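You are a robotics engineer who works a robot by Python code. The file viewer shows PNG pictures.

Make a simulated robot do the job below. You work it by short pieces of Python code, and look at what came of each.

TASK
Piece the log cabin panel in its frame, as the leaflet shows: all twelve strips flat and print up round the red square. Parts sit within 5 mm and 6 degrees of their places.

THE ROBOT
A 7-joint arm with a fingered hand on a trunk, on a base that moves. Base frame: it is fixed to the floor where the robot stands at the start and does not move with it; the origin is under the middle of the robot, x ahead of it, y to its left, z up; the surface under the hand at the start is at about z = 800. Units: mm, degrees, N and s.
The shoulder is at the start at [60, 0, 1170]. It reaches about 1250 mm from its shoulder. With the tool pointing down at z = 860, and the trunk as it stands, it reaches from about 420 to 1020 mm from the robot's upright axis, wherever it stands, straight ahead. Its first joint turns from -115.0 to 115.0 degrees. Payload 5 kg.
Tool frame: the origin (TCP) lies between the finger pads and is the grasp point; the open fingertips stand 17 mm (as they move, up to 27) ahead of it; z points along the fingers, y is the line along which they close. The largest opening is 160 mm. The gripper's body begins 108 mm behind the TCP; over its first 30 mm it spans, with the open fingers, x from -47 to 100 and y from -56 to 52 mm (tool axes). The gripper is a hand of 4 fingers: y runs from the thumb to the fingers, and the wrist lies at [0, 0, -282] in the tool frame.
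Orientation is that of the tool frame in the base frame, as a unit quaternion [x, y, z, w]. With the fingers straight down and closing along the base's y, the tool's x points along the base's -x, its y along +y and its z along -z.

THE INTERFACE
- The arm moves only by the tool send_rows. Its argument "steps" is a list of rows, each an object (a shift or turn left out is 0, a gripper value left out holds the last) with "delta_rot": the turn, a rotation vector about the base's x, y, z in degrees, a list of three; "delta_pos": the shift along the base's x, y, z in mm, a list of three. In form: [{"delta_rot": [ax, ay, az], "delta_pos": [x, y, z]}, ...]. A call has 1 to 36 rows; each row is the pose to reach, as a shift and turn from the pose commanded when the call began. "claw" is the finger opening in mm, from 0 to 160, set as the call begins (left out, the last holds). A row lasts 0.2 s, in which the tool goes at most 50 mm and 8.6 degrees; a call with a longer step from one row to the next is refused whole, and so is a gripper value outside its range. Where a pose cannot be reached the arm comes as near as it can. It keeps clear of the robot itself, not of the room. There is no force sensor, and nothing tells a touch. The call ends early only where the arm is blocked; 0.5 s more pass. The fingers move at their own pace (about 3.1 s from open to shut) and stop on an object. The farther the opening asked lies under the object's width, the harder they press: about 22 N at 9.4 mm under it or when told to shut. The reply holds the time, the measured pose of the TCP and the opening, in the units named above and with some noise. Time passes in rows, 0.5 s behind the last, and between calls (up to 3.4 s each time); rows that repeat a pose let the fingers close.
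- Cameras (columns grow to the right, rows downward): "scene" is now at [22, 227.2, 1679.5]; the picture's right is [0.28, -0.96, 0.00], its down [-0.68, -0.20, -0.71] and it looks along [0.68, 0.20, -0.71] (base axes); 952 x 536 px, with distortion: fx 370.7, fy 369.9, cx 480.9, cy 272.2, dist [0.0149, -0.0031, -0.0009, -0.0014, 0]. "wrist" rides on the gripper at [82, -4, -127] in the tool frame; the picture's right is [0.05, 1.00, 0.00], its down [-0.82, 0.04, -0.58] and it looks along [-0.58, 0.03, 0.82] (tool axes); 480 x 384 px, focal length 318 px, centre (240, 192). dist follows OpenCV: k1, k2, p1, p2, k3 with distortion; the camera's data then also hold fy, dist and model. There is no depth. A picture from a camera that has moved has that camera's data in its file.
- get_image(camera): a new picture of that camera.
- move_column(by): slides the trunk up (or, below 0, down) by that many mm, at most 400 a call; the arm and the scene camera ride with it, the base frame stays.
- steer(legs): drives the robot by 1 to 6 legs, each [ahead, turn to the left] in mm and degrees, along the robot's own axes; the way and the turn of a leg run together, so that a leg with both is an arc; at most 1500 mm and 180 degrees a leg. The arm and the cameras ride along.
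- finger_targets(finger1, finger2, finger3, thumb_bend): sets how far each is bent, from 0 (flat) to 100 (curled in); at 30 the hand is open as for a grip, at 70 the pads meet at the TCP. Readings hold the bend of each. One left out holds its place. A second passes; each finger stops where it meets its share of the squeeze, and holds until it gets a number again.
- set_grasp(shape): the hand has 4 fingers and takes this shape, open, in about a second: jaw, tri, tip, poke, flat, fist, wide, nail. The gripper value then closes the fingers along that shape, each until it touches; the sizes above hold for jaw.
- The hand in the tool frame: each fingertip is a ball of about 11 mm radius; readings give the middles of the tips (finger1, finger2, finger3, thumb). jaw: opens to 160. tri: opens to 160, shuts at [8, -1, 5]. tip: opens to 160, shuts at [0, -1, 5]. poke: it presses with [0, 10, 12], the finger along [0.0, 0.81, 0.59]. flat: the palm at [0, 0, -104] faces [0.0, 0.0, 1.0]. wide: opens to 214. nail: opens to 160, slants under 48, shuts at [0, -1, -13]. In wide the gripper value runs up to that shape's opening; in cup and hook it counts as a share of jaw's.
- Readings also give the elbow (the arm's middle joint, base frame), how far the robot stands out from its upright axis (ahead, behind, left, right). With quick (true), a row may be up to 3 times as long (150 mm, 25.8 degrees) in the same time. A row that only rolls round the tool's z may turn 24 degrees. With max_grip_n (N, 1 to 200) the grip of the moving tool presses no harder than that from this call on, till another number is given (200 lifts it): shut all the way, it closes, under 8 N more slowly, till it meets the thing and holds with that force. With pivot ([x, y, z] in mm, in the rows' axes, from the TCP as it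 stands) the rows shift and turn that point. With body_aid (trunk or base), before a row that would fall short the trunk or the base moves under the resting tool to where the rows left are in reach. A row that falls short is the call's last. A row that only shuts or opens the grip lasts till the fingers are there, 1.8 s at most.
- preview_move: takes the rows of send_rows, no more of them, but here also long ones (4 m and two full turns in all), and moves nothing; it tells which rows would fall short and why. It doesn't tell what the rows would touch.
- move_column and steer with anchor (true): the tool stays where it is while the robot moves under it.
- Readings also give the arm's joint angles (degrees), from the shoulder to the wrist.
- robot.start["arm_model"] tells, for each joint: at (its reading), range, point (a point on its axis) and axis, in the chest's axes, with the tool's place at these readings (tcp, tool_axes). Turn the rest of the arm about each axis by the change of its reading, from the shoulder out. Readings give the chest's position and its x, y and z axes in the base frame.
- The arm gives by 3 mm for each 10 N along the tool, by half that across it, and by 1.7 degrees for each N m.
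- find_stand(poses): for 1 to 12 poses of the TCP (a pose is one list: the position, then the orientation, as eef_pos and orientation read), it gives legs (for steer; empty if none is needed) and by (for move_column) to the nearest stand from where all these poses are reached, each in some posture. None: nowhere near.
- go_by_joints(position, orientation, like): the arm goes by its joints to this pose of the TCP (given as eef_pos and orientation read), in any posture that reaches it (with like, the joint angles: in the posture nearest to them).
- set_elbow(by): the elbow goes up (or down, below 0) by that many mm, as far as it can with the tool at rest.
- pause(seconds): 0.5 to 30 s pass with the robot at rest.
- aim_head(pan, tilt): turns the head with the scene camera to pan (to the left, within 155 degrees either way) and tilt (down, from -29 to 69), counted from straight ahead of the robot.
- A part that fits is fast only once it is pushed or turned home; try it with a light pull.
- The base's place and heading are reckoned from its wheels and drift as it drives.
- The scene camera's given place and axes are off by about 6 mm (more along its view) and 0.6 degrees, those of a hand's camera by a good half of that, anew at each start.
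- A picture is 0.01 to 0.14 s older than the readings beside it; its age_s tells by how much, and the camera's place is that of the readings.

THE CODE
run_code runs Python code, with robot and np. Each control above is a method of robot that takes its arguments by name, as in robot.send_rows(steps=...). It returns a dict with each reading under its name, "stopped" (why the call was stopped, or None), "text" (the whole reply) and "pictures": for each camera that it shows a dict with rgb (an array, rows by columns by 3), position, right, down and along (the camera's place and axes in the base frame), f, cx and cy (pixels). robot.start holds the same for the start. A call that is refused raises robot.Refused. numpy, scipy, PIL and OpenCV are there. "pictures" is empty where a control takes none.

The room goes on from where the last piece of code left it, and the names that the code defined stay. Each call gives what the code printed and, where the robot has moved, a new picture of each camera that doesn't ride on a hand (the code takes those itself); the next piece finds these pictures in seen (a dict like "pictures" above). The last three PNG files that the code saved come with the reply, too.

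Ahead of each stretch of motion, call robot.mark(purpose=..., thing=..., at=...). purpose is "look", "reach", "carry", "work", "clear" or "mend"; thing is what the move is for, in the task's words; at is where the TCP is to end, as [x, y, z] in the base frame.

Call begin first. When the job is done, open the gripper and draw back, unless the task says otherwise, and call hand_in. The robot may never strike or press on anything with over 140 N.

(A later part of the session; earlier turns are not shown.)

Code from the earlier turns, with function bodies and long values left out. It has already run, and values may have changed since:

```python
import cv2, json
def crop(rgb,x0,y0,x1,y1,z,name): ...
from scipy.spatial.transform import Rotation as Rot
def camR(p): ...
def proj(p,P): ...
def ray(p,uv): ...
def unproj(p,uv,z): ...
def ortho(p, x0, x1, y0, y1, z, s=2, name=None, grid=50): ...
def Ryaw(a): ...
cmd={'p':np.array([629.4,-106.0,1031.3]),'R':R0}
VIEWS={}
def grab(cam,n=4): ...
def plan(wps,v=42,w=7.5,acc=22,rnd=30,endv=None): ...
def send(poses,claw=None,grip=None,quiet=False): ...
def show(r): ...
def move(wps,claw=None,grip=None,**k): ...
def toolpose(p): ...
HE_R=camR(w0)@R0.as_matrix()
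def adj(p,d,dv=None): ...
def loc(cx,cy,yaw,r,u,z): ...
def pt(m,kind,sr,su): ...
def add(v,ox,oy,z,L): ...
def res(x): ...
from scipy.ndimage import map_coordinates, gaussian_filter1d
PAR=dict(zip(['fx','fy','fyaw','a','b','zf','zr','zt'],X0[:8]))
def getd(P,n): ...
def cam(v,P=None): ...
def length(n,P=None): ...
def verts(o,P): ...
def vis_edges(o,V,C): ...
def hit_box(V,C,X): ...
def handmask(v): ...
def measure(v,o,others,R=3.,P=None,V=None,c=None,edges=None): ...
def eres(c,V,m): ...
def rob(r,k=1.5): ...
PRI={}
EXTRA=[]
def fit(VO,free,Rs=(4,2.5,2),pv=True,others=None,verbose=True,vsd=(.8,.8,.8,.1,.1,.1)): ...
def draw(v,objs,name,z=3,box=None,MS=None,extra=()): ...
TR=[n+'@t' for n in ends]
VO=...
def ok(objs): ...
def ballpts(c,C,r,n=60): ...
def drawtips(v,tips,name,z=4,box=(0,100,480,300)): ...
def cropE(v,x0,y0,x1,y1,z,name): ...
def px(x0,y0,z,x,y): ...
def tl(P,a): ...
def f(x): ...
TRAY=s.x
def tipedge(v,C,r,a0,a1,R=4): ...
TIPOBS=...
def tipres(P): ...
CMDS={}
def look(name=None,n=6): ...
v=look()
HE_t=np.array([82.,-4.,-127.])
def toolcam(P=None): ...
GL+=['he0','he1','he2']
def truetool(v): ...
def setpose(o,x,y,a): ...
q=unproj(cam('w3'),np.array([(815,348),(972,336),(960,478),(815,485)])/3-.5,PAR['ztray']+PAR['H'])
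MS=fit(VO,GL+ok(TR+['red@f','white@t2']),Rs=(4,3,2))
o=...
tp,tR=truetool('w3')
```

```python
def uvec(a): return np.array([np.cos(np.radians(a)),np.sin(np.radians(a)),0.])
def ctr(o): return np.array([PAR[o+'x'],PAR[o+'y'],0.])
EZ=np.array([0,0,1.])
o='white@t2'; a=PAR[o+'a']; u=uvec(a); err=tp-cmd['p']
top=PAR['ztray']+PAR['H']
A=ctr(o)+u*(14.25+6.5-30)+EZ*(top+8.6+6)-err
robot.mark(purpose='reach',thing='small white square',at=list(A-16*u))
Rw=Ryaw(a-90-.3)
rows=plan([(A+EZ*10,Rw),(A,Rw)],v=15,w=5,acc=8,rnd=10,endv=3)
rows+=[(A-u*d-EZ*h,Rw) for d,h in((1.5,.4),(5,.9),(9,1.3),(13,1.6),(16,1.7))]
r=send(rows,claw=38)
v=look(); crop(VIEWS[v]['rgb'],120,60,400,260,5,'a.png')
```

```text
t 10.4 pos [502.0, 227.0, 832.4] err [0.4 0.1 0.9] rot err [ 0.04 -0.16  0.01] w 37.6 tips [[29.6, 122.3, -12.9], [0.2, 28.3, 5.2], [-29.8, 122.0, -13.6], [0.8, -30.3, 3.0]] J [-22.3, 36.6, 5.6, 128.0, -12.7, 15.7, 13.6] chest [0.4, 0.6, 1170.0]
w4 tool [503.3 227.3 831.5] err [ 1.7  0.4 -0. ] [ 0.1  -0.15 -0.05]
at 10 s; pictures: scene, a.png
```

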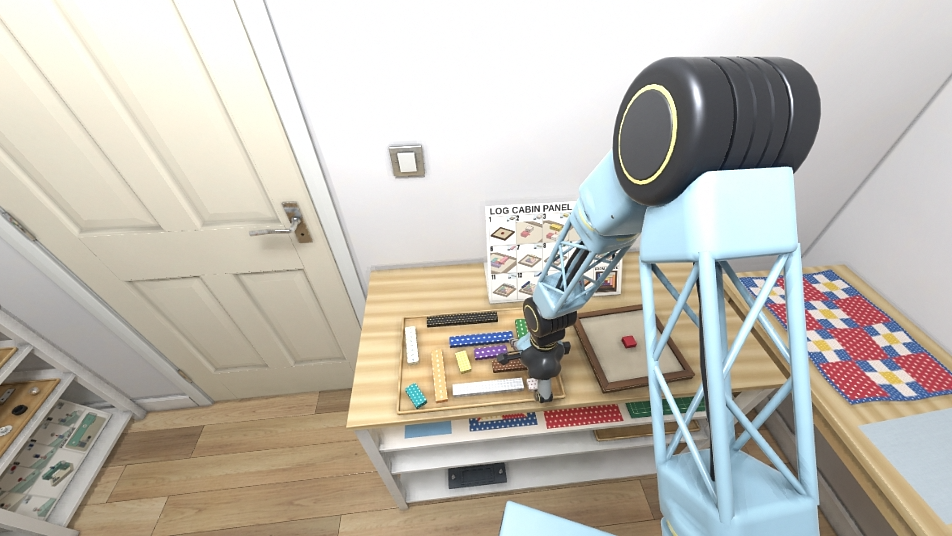

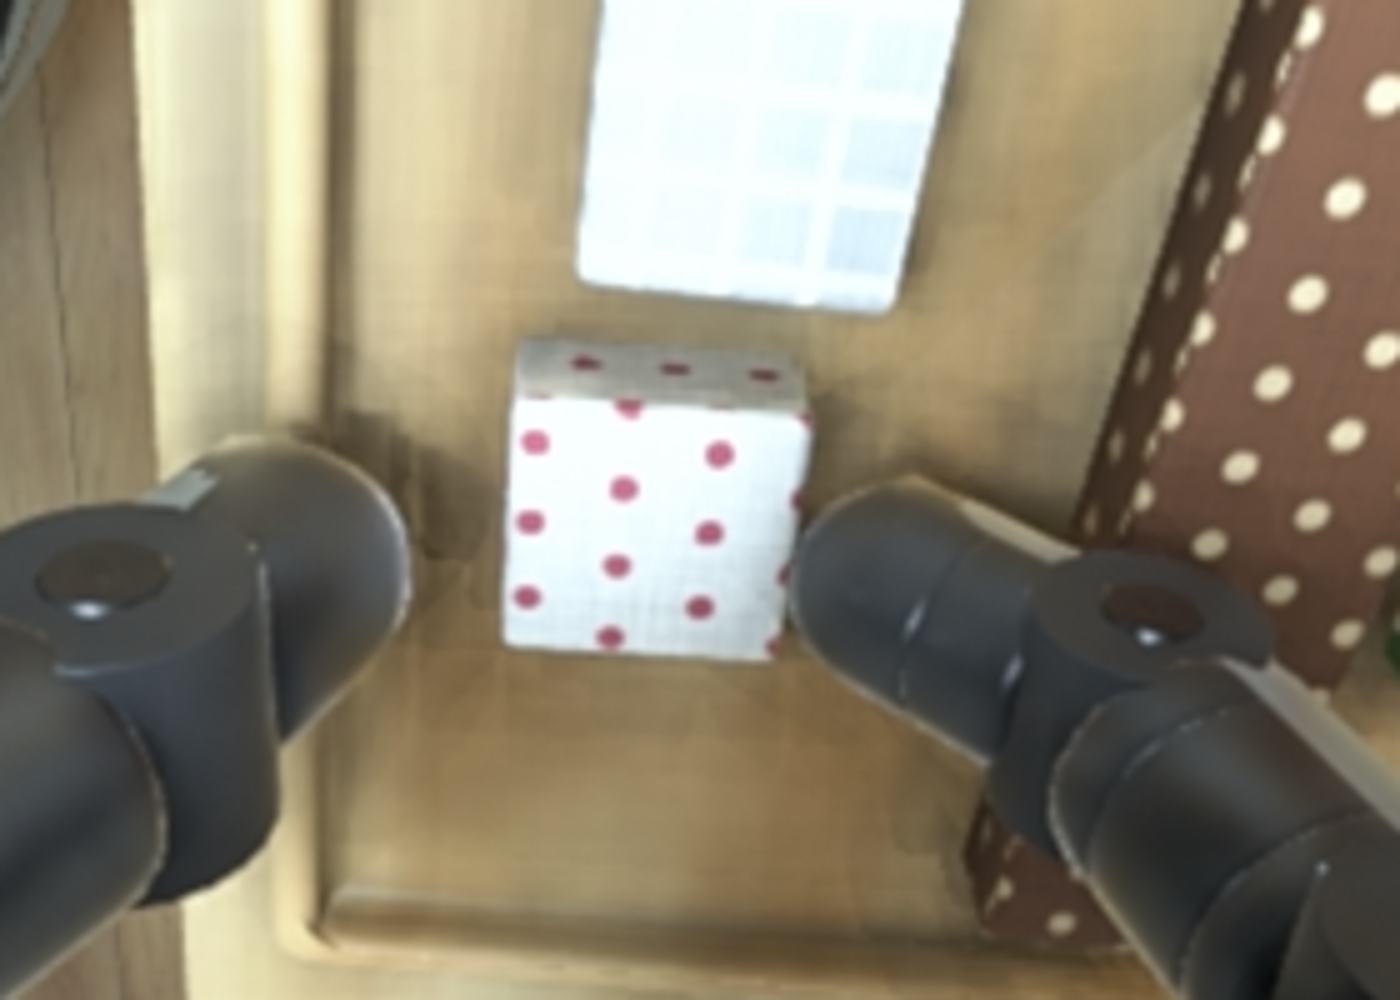

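```python
q=unproj(cam('w4'),np.array([(513,393),(812,412),(778,660),(503,645)])/5+[120,60]-.5,PAR['ztray']+PAR['H']); setpose('white@t3',*q.mean(0)[:2],22)
VO['w4']=['frame','white@t3','pale@t','brown@t','green@t']
MS=fit(VO,GL+ok(TR+['red@f','white@t2','white@t3']),Rs=(4,3,2),verbose=False)
print({k:round(PAR[k],2) for k in GL+ok(['white@t3'])})
draw('w4',VO['w4'],'a.png',MS=MS)
for o in ['white@t3','brown@t','pale@t']: print(o,tl(verts(o,PAR)[:4],TRAY[0]).round(1).tolist())
tp,tR=truetool('w4'); print(tp,tp-cmd['p'],(tR*cmd['R'].inv()).as_rotvec(degrees=True),tl(tp,TRAY[0]))
print(tR.inv().apply(verts('white@t3',PAR)-tp).round(1))
drawtips('w4',[[0,29.5,6],[0,-30,4]],'b.png',6,(110,120,370,250))
```

```text
{'fx': np.float64(699.92), 'fy': np.float64(0.14), 'fyaw': np.float64(26.03), 'a': np.float64(105.13), 'b': np.float64(122.43), 'zf': np.float64(817.42), 'zr': np.float64(822.31), 'zt': np.float64(801.85), 'W': np.float64(28.64), 'H': np.float64(14.28), 'pitch': np.float64(29.99), 'ztray': np.float64(805.86), 'dw0': np.float64(0.49), 'dw1': np.float64(-2.63), 'dw2': np.float64(-0.48), 'dw3': np.float64(0.26), 'dw4': np.float64(0.28), 'dw5': np.float64(0.33), 'ds0': np.float64(0.32), 'ds1': np.float64(-0.08), 'ds2': np.float64(-5.79), 'ds3': np.float64(-0.41), 'ds4': np.float64(-0.07), 'ds5': np.float64(-0.3), 'Rf': np.float64(10.89), 'Rt': np.float64(13.37), 'he0': np.float64(0.04), 'he1': np.float64(0.02), 'he2': np.float64(-0.01), 'white@t3x': np.float64(506.25), 'white@t3y': np.float64(230.74), 'white@t3a': np.float64(24.57)}
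white@t3 [[-39.9, 540.7], [-11.3, 542.1], [-12.7, 570.7], [-41.3, 569.3]]
brown@t [[24.6, 601.3], [24.8, 629.9], [-123.8, 631.0], [-124.0, 602.3]]
pale@t [[-52.3, 545.8], [-52.5, 574.4], [-231.1, 573.6], [-230.9, 545.0]]
[502.99143527 226.60895546 831.24915341] [ 1.42646229 -0.268854   -0.276431  ] [-0.03265989 -0.16502478  0.0002271 ] [[-23.71060891 551.17130702]]
[[ 16.9  -9.4  11.1]
 [-11.7  -9.9  11.1]
 [-12.2  18.8  11.2]
 [ 16.4  19.2  11.1]
 [ 16.9  -9.4  25.3]
 [-11.7  -9.9  25.4]
 [-12.2  18.7  25.5]
 [ 16.5  19.2  25.4]]
at 10 s; pictures: a.png, b.png
```

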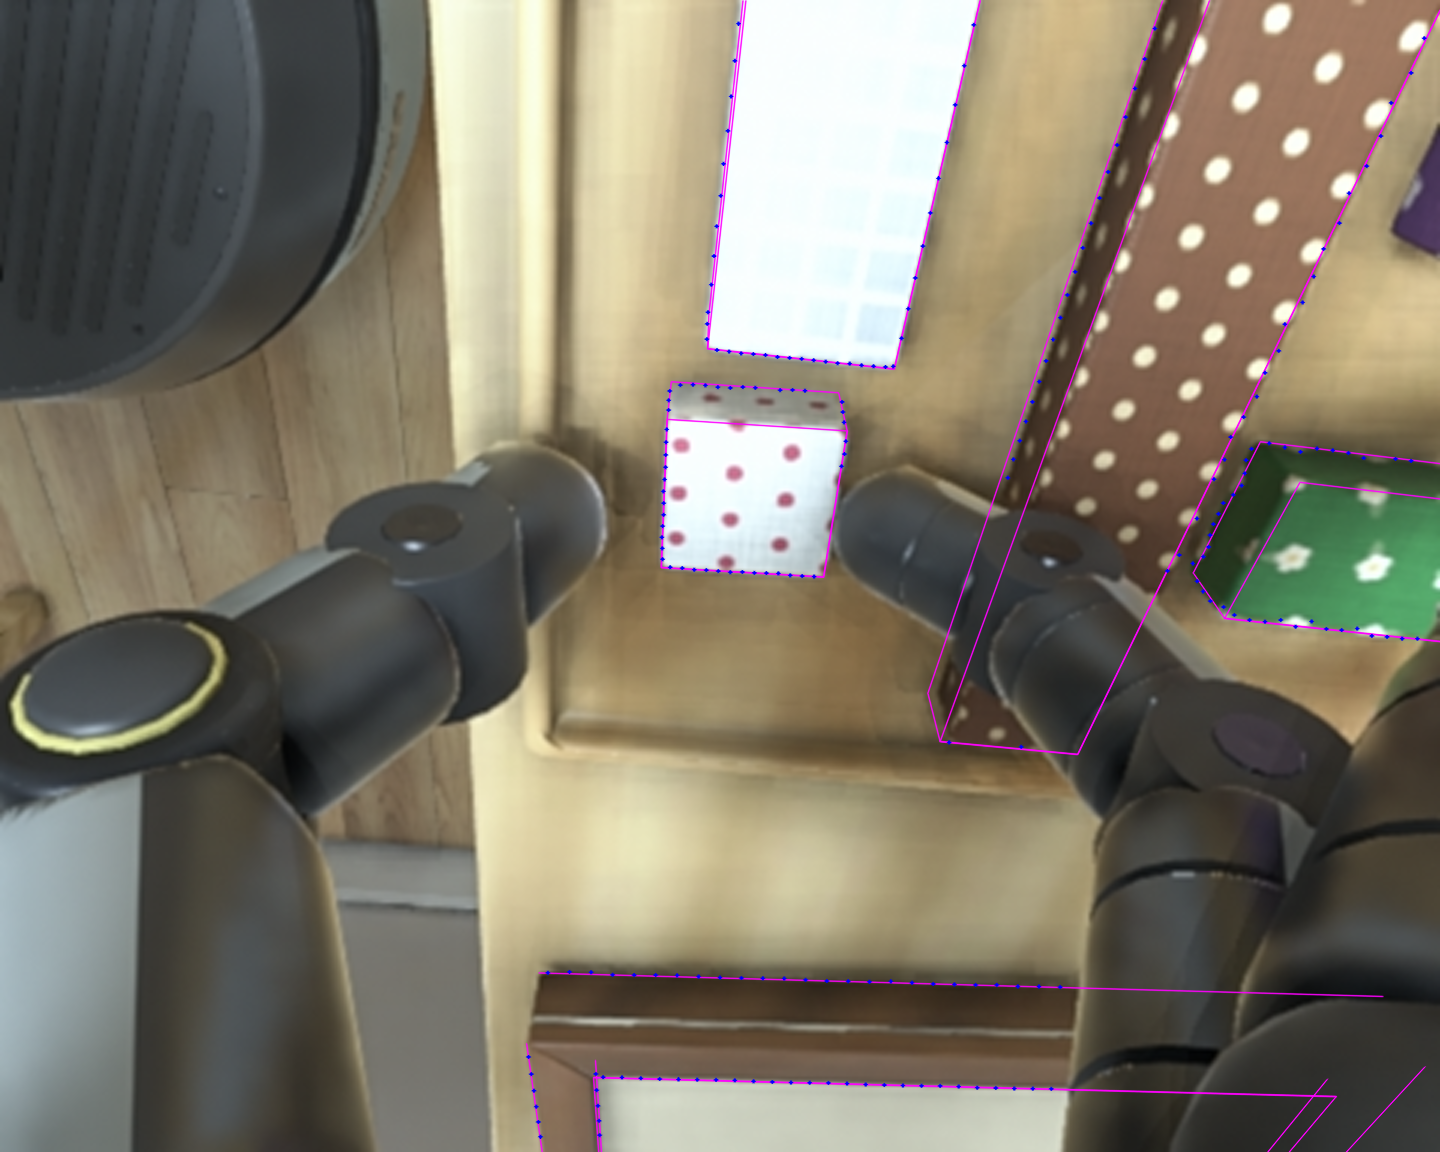

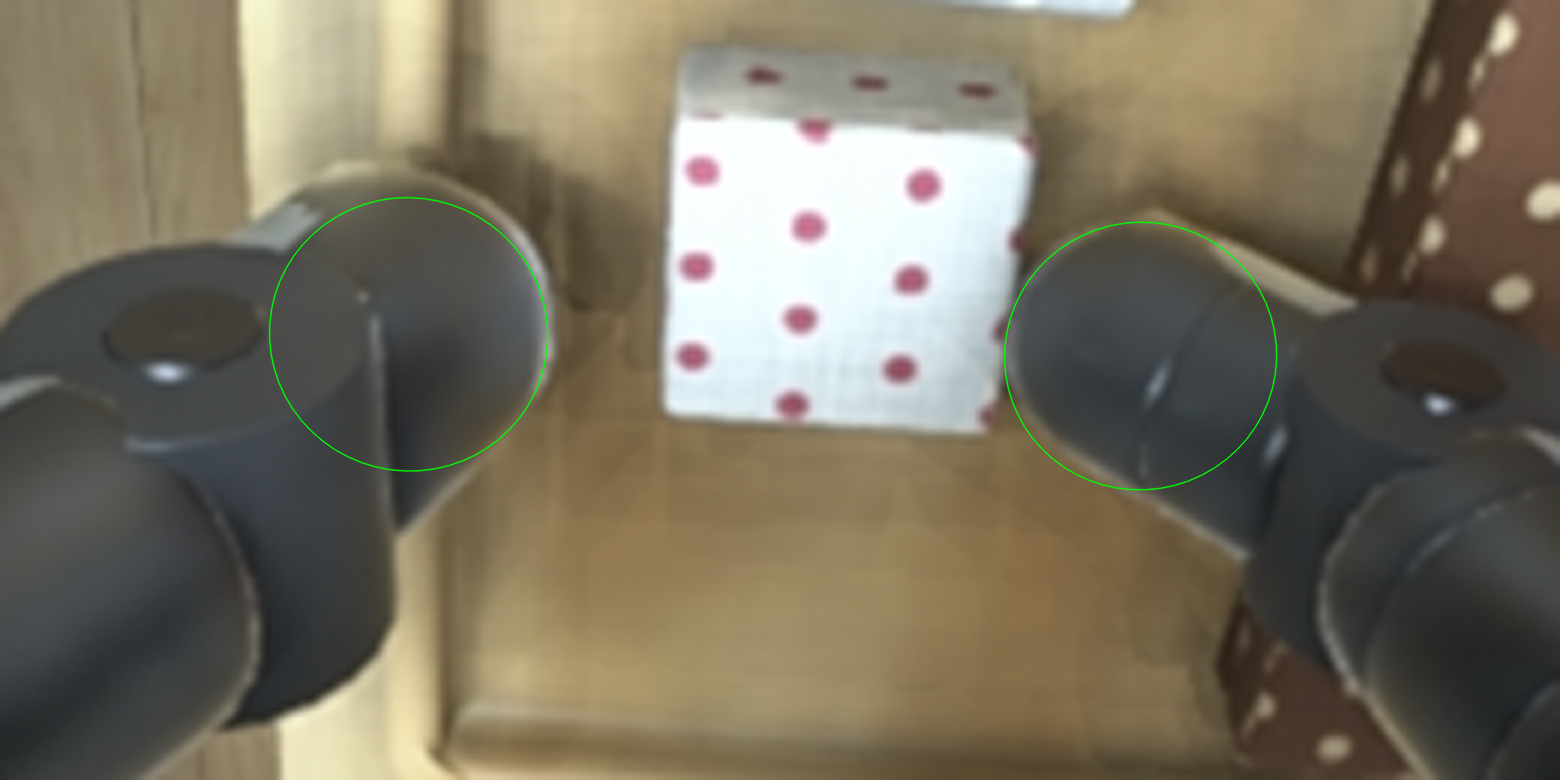

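```python
CELL=dict(white=(1,0,0),yellow=(.5,1,90),teal=(-1,.5,0),purple=(0,-1,90),pink=(2,0,0),cream=(.5,2,90),green=(-2,.5,0),brown=(0,-2,90),orange=(3,0,0),pale=(.5,3,90),blue=(-3,.5,0),black=(0,-3,90))
def place_of(n,P=30.):
    r,u,a=CELL[n]; return loc(PAR['fx'],PAR['fy'],PAR['fyaw'],r*P,u*P,0.),PAR['fyaw']+a
o='white@t3'; a=PAR[o+'a']; Rw=Ryaw(a-90)
G=ctr(o)+uvec(a)*.8+EZ*825.6
robot.mark(purpose='reach',thing='small white square',at=list(G))
r=send([(cmd['p']+(G-cmd['p'])*[.7,.7,.35],Rw),(G,Rw)],quiet=True)
r=send([(G,Rw)],claw=0,grip=8)
T,ta=place_of('white')
robot.mark(purpose='carry',thing='small white square',at=list(T+EZ*838))
r=move([(G+EZ*55,Rw),(T+EZ*885-uvec(ta)*10,Ryaw(ta-90)),(T+EZ*858,Ryaw(ta-90))],rnd=50,endv=8)
v=look(); draw(v,['frame','red@f'],'a.png')
```

```text
t 13.1 pos [506.4, 229.0, 830.7] err [-0.6 -2.1  5.1] rot err [-0.52  0.88  0.18] w 26.4 tips [[30.0, 113.0, -5.2], [-0.3, 14.0, 6.0], [-31.0, 113.6, -5.7], [0.1, -33.3, 4.4]] J [-22.0, 37.3, 6.0, 126.6, -12.2, 17.7, 13.7] chest [-0.1, -0.7, 1170.0]
t 16.2 pos [712.4, -24.9, 858.0] err [-0.7  1.9  0. ] rot err [ 0.32  0.07 -0.29] w 0.0 tips [[30.7, 108.0, -1.6], [0.4, 6.2, 6.0], [-30.4, 104.9, -0.3], [-0.2, -12.3, 4.1]] J [10.2, 43.4, 10.5, 104.8, -12.9, 33.0, -17.4] chest [-0.1, 0.6, 1168.4]
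w5 tool [713.  -24.3 859.3] err [-0.1  2.5  1.3] [ 0.14  0.11 -0.22]
at 16 s; pictures: scene, a.png
```

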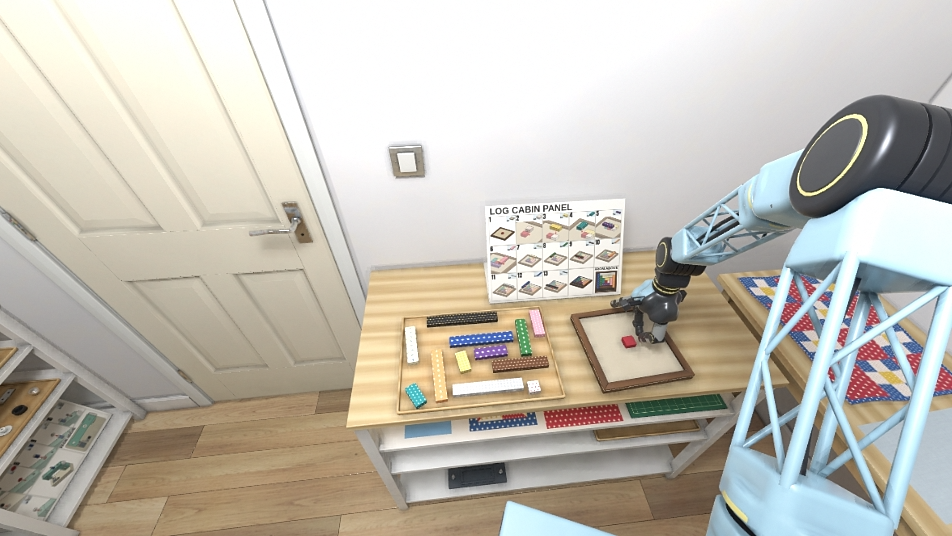

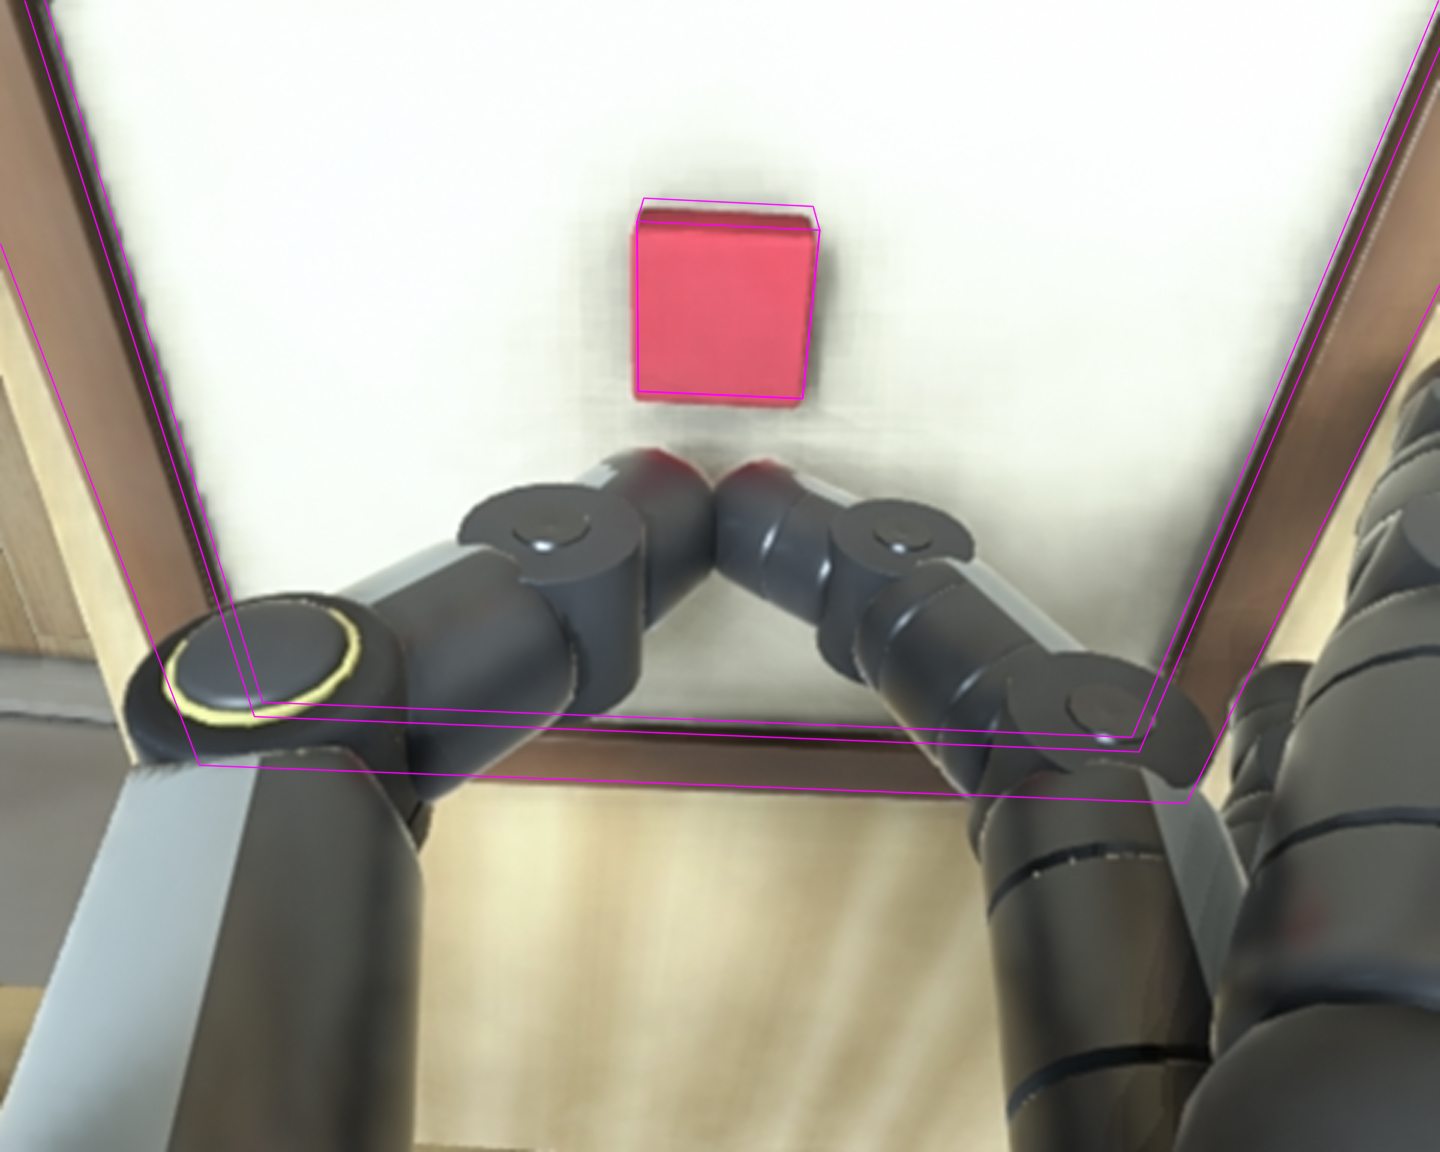

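```python
VO['w5']=['frame','red@f']
for i in range(6): PRI[f'w5_{i}']=(0,[1.2,1.2,1.2,.12,.12,.12][i])
MS=fit(VO,GL+ok(TR+['red@f','white@t2','white@t3']),Rs=(5,3,2),verbose=False)
def pr(keys): print(' '.join(f'{k}={PAR[k]:.2f}' for k in keys))
pr(GL+ok(['red@f'])); 
for v in ['w0','w1','w2','w3','w4','w5']: print(v,getd(PAR,v+'_').round(2))
draw('w5',VO['w5'],'a.png',MS=MS)
tp,tR=truetool('w5'); print(tp,tp-cmd['p'])
cropE('w4',160,200,300,280,10,'b.png')
VIEWS['s4']=grab('scene',8); draw('s4',TR[1:]+['white@t','frame','red@f'],'c.png',8,(390,300,580,420))
```

```text
fx=700.14 fy=-0.60 fyaw=26.02 a=105.25 b=122.77 zf=817.30 zr=822.02 zt=801.72 W=28.89 H=14.60 pitch=30.00 ztray=804.42 dw0=1.32 dw1=-2.72 dw2=-0.73 dw3=0.29 dw4=0.52 dw5=0.40 ds0=0.08 ds1=0.08 ds2=-7.03 ds3=-0.42 ds4=-0.09 ds5=-0.29 Rf=10.89 Rt=13.28 he0=0.01 he1=0.02 he2=-0.01 red@fx=699.24 red@fy=-0.08 red@fa=26.31
w0 [ 0.12  0.26  0.25  0.    0.09 -0.  ]
w1 [-0.29 -0.6   0.26  0.01 -0.01 -0.03]
w2 [ 0.19  0.58 -0.27 -0.04 -0.1   0.02]
w3 [ 0.43 -0.23  0.28  0.07 -0.03 -0.06]
w4 [-0.46 -0.44 -0.51 -0.12 -0.03  0.05]
w5 [ 0.07  1.03 -0.4  -0.09  0.23  0.  ]
[712.51944822 -23.45171236 858.79502116] [-0.56093792  3.36449697  0.79502116]
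at 16 s; pictures: a.png, b.png, c.png
```

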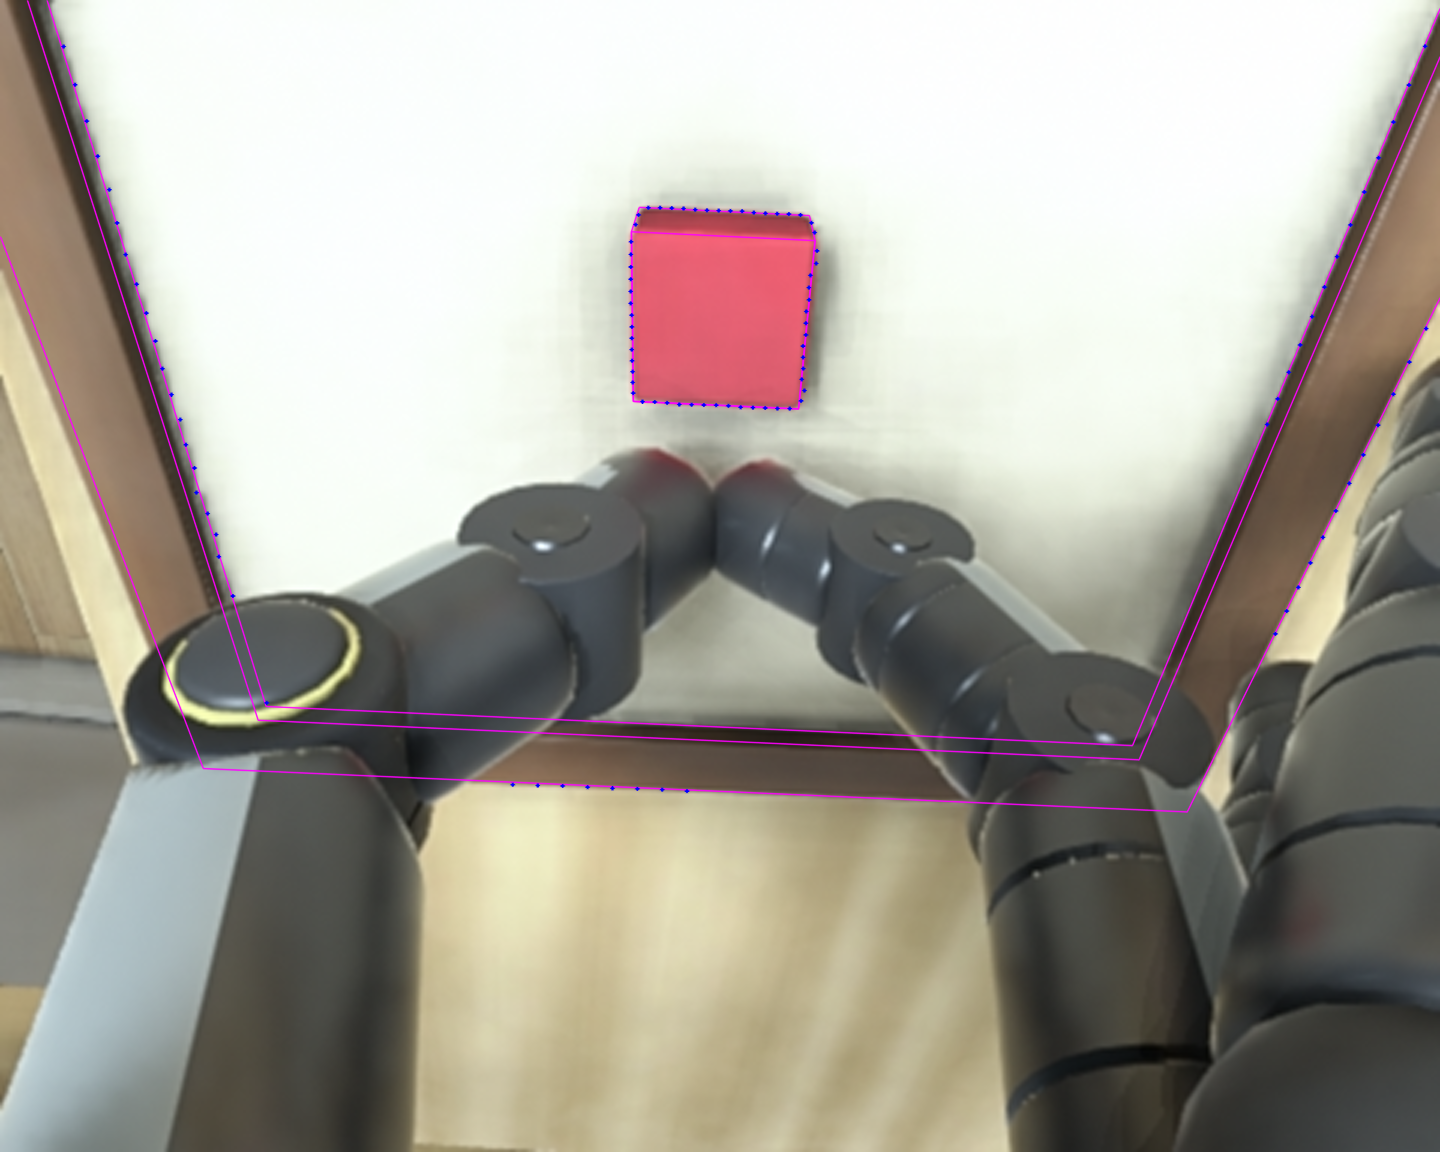

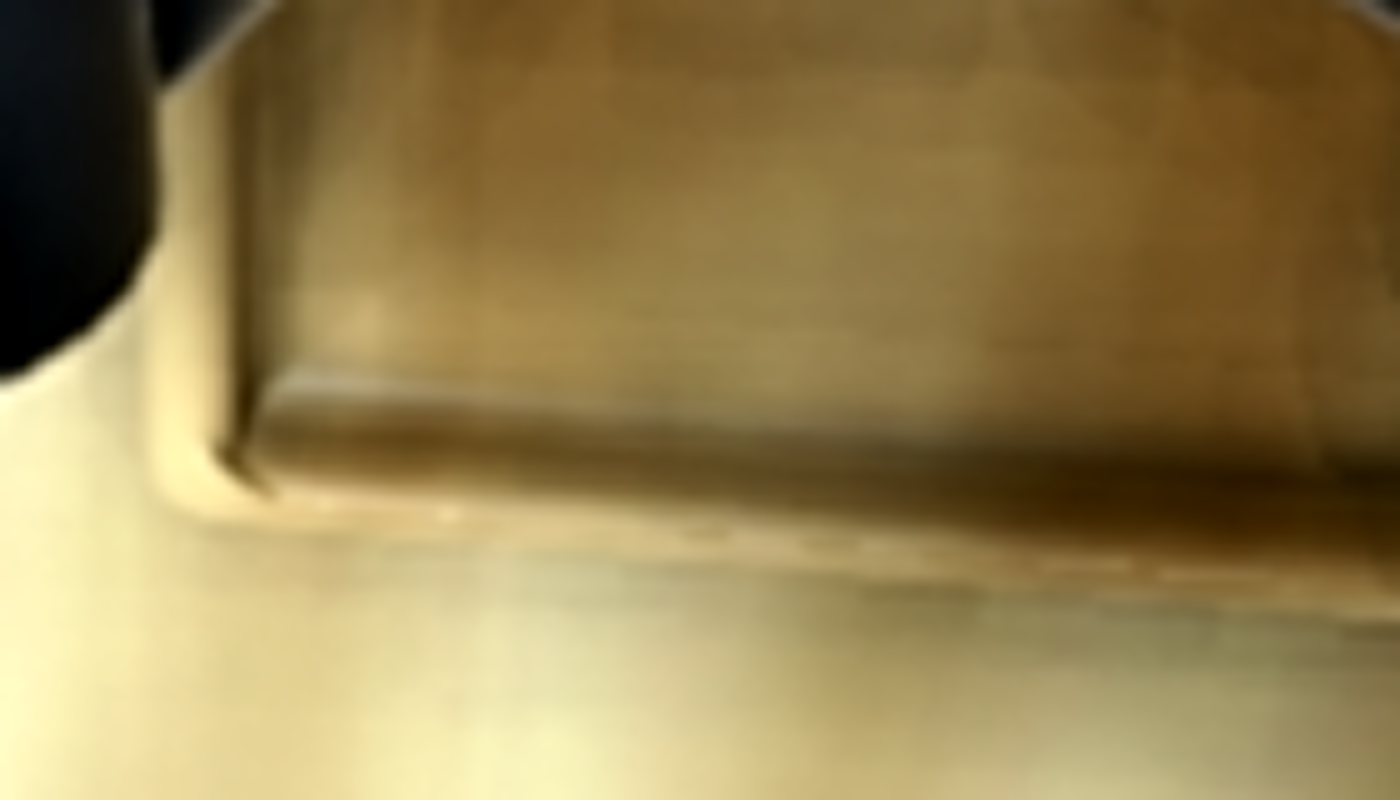

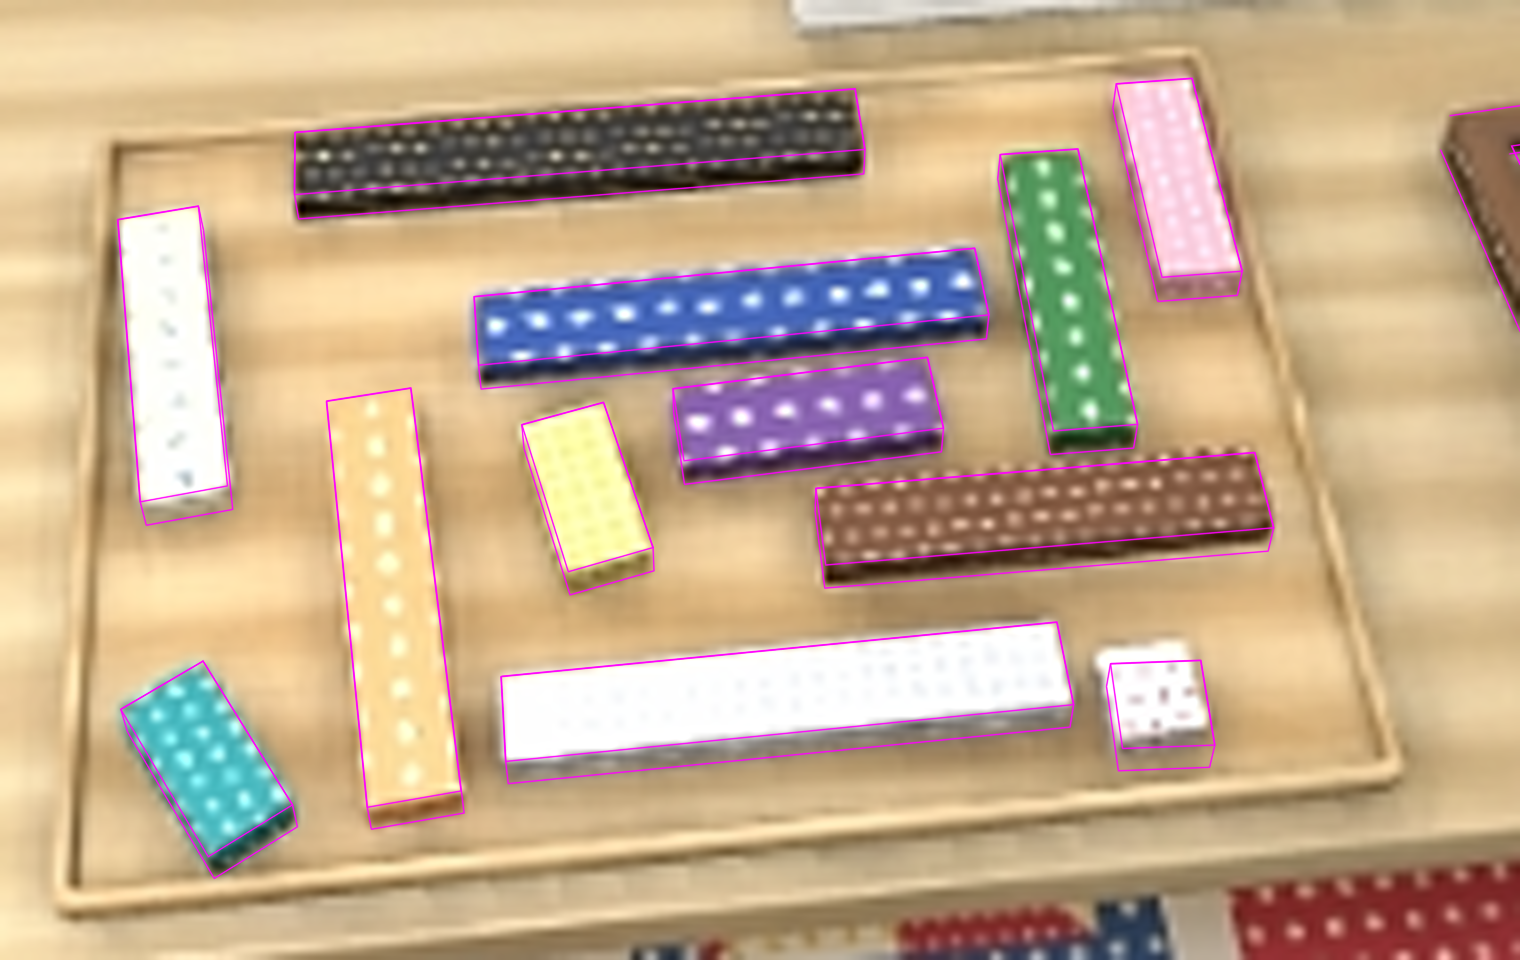

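```python
def vis_edges(o,V,C):
    E=[]
    if o=='frame':
        c=V[:4].mean(0)
        for k in range(4):
            l=(k+1)%4; m=(V[k]+V[l])/2; nrm=(m-c)/np.linalg.norm(m-c); s=(C-m)@nrm
            if s>=0: E.append((k,l,1.))
            else:
                ab=abs(s)/np.linalg.norm(C-m)*4.7*318/np.linalg.norm(C-m)
                E.append((k,l,-1.) if ab>2.6 else (4+k,4+l,.4))
            m=(V[8+k]+V[8+l])/2
            E.append((12+k,12+l,.3) if (C-m)@nrm>0 else (8+k,8+l,.5))
        return E
    c=V[:4].mean(0); f=[]
    for k in range(4):
        l=(k+1)%4; m=(V[k]+V[l])/2; f.append((C-m)@(m-c)>0)
    for k in range(4):
        l=(k+1)%4
        E.append((4+k,4+l,.6) if f[k] else (k,l,1.))
        if f[k]!=f[l]: E.append((l,4+l,.7))
    return E
def measure(v,o,others,R=3.,P=None,V=None,c=None,edges=None):
    P=P or PAR; c=c or cam(v,P); im=VIEWS[v]['rgb']; mk=handmask(v); Hh,Ww=im.shape[:2]
    if V is None: V=verts(o,P)
    out=[]
    for i,j,wt in (edges or vis_edges(o,V,c['position'])):
        if min((V[[i,j]]-c['position'])@camR(c)[2])<20: continue
        ab=proj(c,V[[i,j]]); L=np.linalg.norm(ab[1]-ab[0])
        if L<7: continue
        n=int(np.clip(L/4,2,60)); mg=min(.3,3/L); t=np.linspace(mg,1-mg,n); X=V[i]+np.outer(t,V[j]-V[i]); uv=proj(c,X)
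        tg=(ab[1]-ab[0])/L; nr=np.array([-tg[1],tg[0]])
        if nr@(proj(c,V[:4].mean(0))-ab[0])<0: nr=-nr
        ok=(uv[:,0]>R+2)&(uv[:,0]<Ww-R-3)&(uv[:,1]>R+2)&(uv[:,1]<Hh-R-3)
        ok[ok]&=~mk[uv[ok,1].astype(int),uv[ok,0].astype(int)]
        for q in others:
            if isinstance(q,str):
                if q==o or q=='frame': continue
                q=verts(q,P)
            ok&=~hit_box(q,c['position'],X)
        if not ok.any(): continue
        s=np.arange(-R-1.5,R+1.51,.25)
        G=uv[ok][:,None,None,:]+s[None,:,None,None]*nr+np.array([-1.5,-.5,.5,1.5])[None,None,:,None]*tg
        pr=np.stack([map_coordinates(im[...,k],[G[...,1],G[...,0]],order=1,mode='nearest').mean(2) for k in range(3)],-1)
        d=gaussian_filter1d(pr,2.2,axis=1,order=1,mode='nearest')*4
        g=np.linalg.norm(d,axis=2) if wt>0 else np.maximum(-d[...,0],0)*1.7
        k=np.argmax(g*np.exp(-.5*(s/(R*1.1))**2)*(abs(s)<=R),1); ar=np.arange(len(k))
        for _ in range(4):
            k=np.clip(k,1,len(s)-2); k=k+np.where(g[ar,k+1]>g[ar,k],1,np.where(g[ar,k-1]>g[ar,k],-1,0))
        k=np.clip(k,1,len(s)-2); den=g[ar,k-1]-2*g[ar,k]+g[ar,k+1]
        off=s[k]+.25*np.clip(.5*(g[ar,k-1]-g[ar,k+1])/np.where(den<-1e-9,den,-1e9),-1,1)
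        good=(g[ar,k]>7)&(abs(off)<=R); m=max(1,good.sum())
        for tt,u,of,gg in zip(t[ok][good],uv[ok][good],off[good],g[ar,k][good]): out.append([i,j,tt,*(u+of*nr),*nr,abs(wt)*min(1,gg/25)*min(1,(12/m)**.5)])
    return np.array(out).reshape(-1,8)
def handmask(v):
    p=VIEWS[v]
    if 'mask' in p: return p['mask']
    im=p['rgb']
    if v[0]=='s': p['mask']=np.zeros(im.shape[:2],bool); return p['mask']
    mx=im.max(2); mn=im.min(2)
    m=((mx<135)&(mx-mn<26)).astype(np.uint8)
    m=cv2.morphologyEx(m,cv2.MORPH_OPEN,np.ones((9,9),np.uint8))
    n,lab=cv2.connectedComponents(m); keep=set(lab[-40:,:40].ravel())|set(lab[-40:,-40:].ravel())|set(lab[250:,0])|set(lab[250:,-1])|set(lab[-1]); keep.discard(0)
    m=np.isin(lab,list(keep)).astype(np.uint8)
    m=cv2.morphologyEx(m,cv2.MORPH_CLOSE,np.ones((11,11),np.uint8))
    p['mask']=cv2.dilate(m,cv2.getStructuringElement(cv2.MORPH_ELLIPSE,(15,15)))>0; return p['mask']
for v in VIEWS: VIEWS[v].pop('mask',None)
MS=fit(VO,GL+ok(TR+['red@f','white@t2','white@t3']),Rs=(3,2,2),verbose=False)
pr(GL+ok(['red@f'])); 
for v in ['w0','w1','w2','w3','w4','w5']: print(v,getd(PAR,v+'_').round(2))
draw('w5',VO['w5'],'a.png',MS=MS)
for v,crease,ridge in (('w4',px(160,200,10,400,378),px(160,200,10,400,505)),('w2',px(170,60,8,420,850),px(170,60,8,420,925))):
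    c0=tl(unproj(cam(v),crease,PAR['ztray']),TRAY[0]); print(v,'crease',c0.round(1),[(z,tl(unproj(cam(v),ridge,z),TRAY[0]).round(1)[0,0]) for z in (809,811,813,815)])
for v,u in (('w4',px(160,200,10,185,300)),('w4',px(120,60,5,300,50)),('w2',px(170,60,8,305,800)),('w2',px(170,60,8,270,30))): print(v,[(z,tl(unproj(cam(v),u,z),TRAY[0]).round(1)[0].tolist()) for z in (809,813)])
```

```text
fx=700.35 fy=0.43 fyaw=26.00 a=105.65 b=122.41 zf=818.12 zr=823.51 zt=802.62 W=28.86 H=13.90 pitch=29.97 ztray=806.02 dw0=0.95 dw1=-3.37 dw2=-0.72 dw3=0.48 dw4=0.35 dw5=0.35 ds0=-0.09 ds1=-0.25 ds2=-5.80 ds3=-0.41 ds4=-0.08 ds5=-0.25 Rf=10.82 Rt=13.43 he0=-0.02 he1=-0.03 he2=-0.02 red@fx=700.21 red@fy=0.31 red@fa=26.24
w0 [ 0.15 -0.03 -0.47 -0.03  0.01  0.01]
w1 [-1.01 -0.01  0.88 -0.01  0.01  0.  ]
w2 [ 0.22  0.47 -0.22  0.01 -0.03  0.04]
w3 [ 0.41 -0.4   0.46  0.12 -0.03 -0.04]
w4 [-0.   -0.39 -0.43 -0.17 -0.    0.01]
w5 [ 0.63  0.82 -1.04 -0.01  0.02 -0.05]
w4 crease [[ 39.3 532.4]] [(809, np.float64(47.9)), (811, np.float64(45.8)), (813, np.float64(43.7)), (815, np.float64(41.6))]
w2 crease [[ 39.3 530.5]] [(809, np.float64(46.9)), (811, np.float64(45.6)), (813, np.float64(44.3)), (815, np.float64(43.0))]
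w4 [(809, [31.2, 518.9]), (813, [27.4, 519.5])]
w4 [(809, [-66.5, 519.3]), (813, [-67.7, 519.9])]
w2 [(809, [31.7, 518.7]), (813, [29.4, 519.2])]
w2 [(809, [-44.9, 518.6]), (813, [-45.9, 519.0])]
at 16 s; pictures: a.png
```

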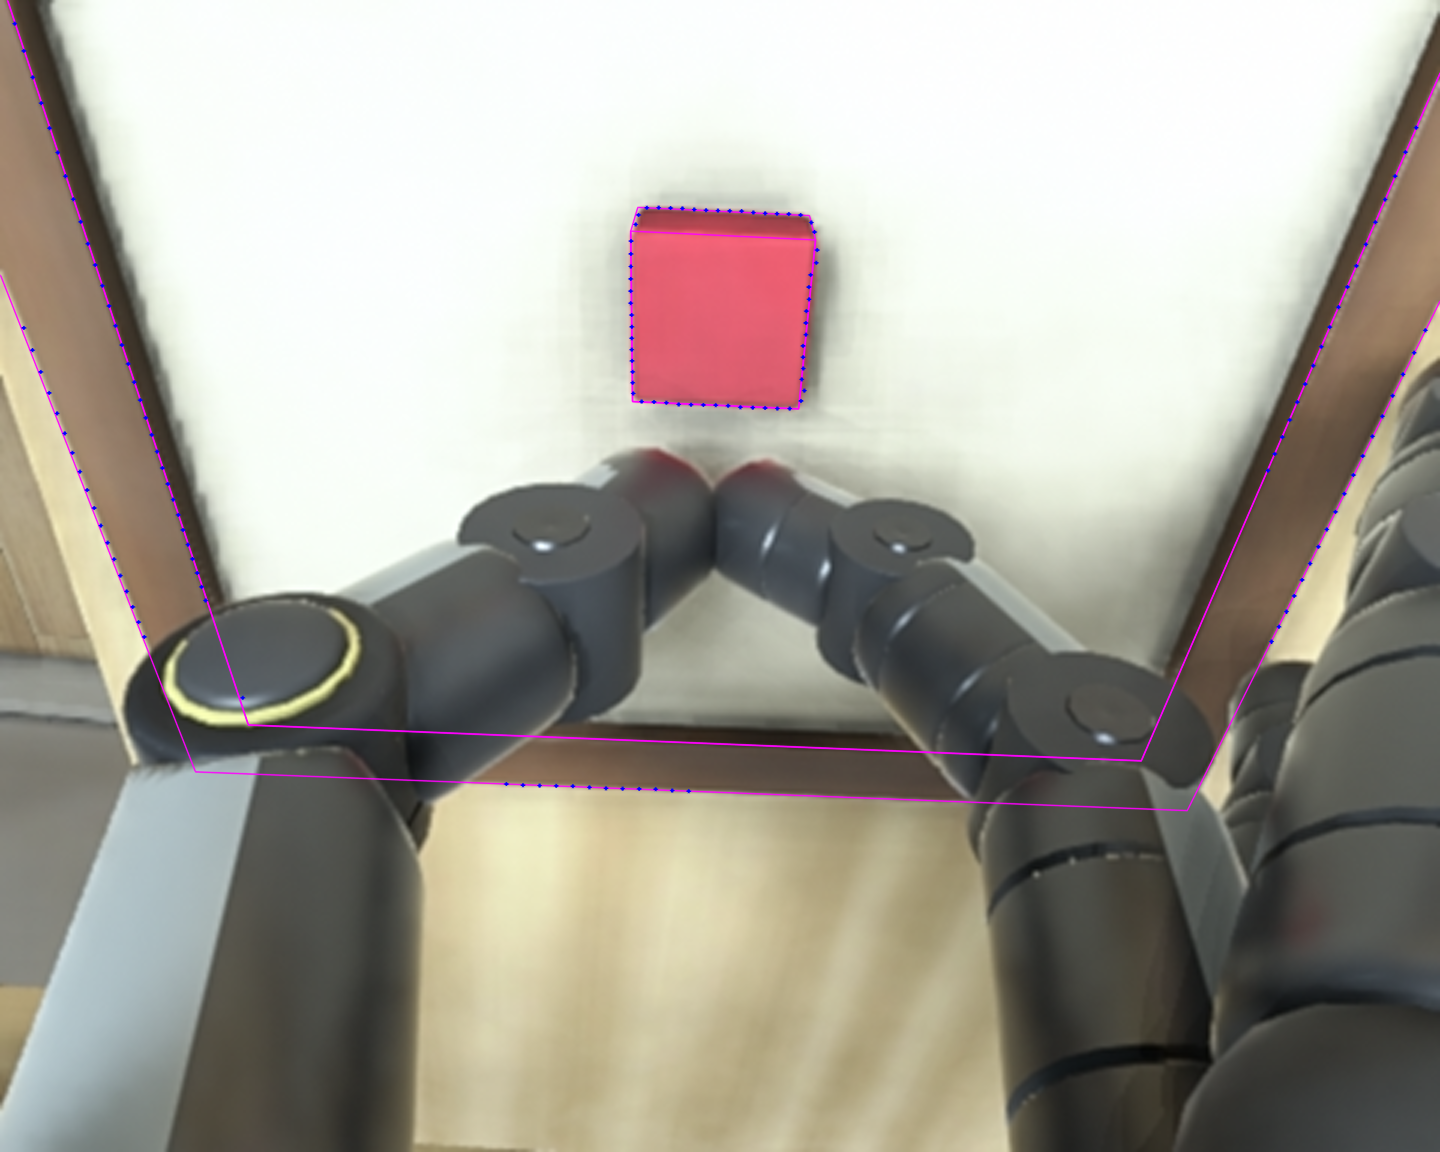

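```python
setpose('white@t4',PAR['white@tx']+6.5,PAR['white@ty']+3.5,21)
def snapfit(v,objs,others,Rs=(3,2),pv=False): 
    return fit({v:objs},ok(objs),Rs=Rs,pv=pv,others={v:others},verbose=False)
snapfit('s4',['white@t4'],TR[1:],Rs=(2,2,2)); pr(ok(['white@t4']))
o='white@t4'; Rw=Ryaw(TRAY[0]-90); G=ctr(o)
robot.mark(purpose='mend',thing='small white square',at=list(G+EZ*828))
r=move([(cmd['p']+[-30,35,22],cmd['R']),(G+EZ*880+[25,-35,0],Rw),(G+EZ*848,Rw)],claw=33,rnd=50,endv=8)
```

```text
white@t4x=500.91 white@t4y=228.79 white@t4a=23.94
t 19.1 pos [498.7, 230.2, 848.9] err [-2.2  1.4  0.9] rot err [-0.03 -0.25  0.07] w 31.4 tips [[30.3, 125.0, -15.3], [0.3, 26.6, 6.3], [-30.6, 124.7, -14.4], [-0.1, -29.2, 4.0]] J [-23.5, 34.5, 4.9, 128.3, -10.0, 17.3, 15.1] chest [-0.2, 0.6, 1168.4]
at 19 s; pictures: scene
```

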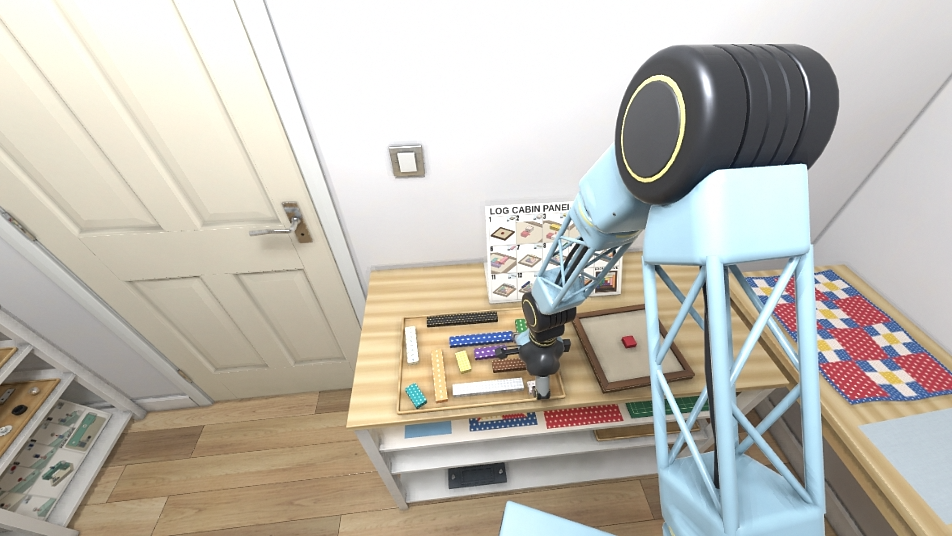

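```python
v=look(); VO[v]=['frame','white@t4','pale@t','brown@t','green@t']
def local(v,fixed,moving,Rs=(6,4,3,2)):
    MS=fit({v:fixed+moving},ok(moving),Rs=Rs,verbose=False,vsd=(1,1,1,.1,.1,.1))
    tp,tR=truetool(v); print(v,'dv',getd(PAR,v+'_').round(2),'true tool',tp.round(1),'err',(tp-cmd['p']).round(1),(tR*cmd['R'].inv()).as_rotvec(degrees=True).round(2)); pr(ok(moving))
    return MS,tp,tR
MS,tp,tR=local(v,['frame','pale@t','brown@t','green@t'],['white@t4'])
draw(v,VO[v],'a.png',MS=MS)
for o in ['white@t4','brown@t','pale@t']: print(o,tl(verts(o,PAR)[:4],TRAY[0]).round(1).tolist())
print(tl(tp,TRAY[0]))
```

```text
w6 tool [499.6 228.6 849.3] err [-1.3 -0.2  1.3] [-0.14 -0.11  0.09]
w6 dv [ 0.99  0.9  -2.08 -0.18 -0.09  0.01] true tool [500.8 229.1 847.6] err [-0.1  0.3 -0.4] [-0.32 -0.2   0.1 ]
white@t4x=499.80 white@t4y=228.52 white@t4a=24.88
white@t4 [[-40.3, 533.7], [-11.5, 535.3], [-13.0, 564.1], [-41.9, 562.5]]
brown@t [[24.3, 601.4], [24.5, 630.3], [-124.2, 631.5], [-124.5, 602.6]]
pale@t [[-52.2, 546.1], [-52.4, 575.0], [-231.1, 573.9], [-231.0, 545.0]]
[[-26.8505659  550.11636583]]
at 19 s; pictures: a.png
```

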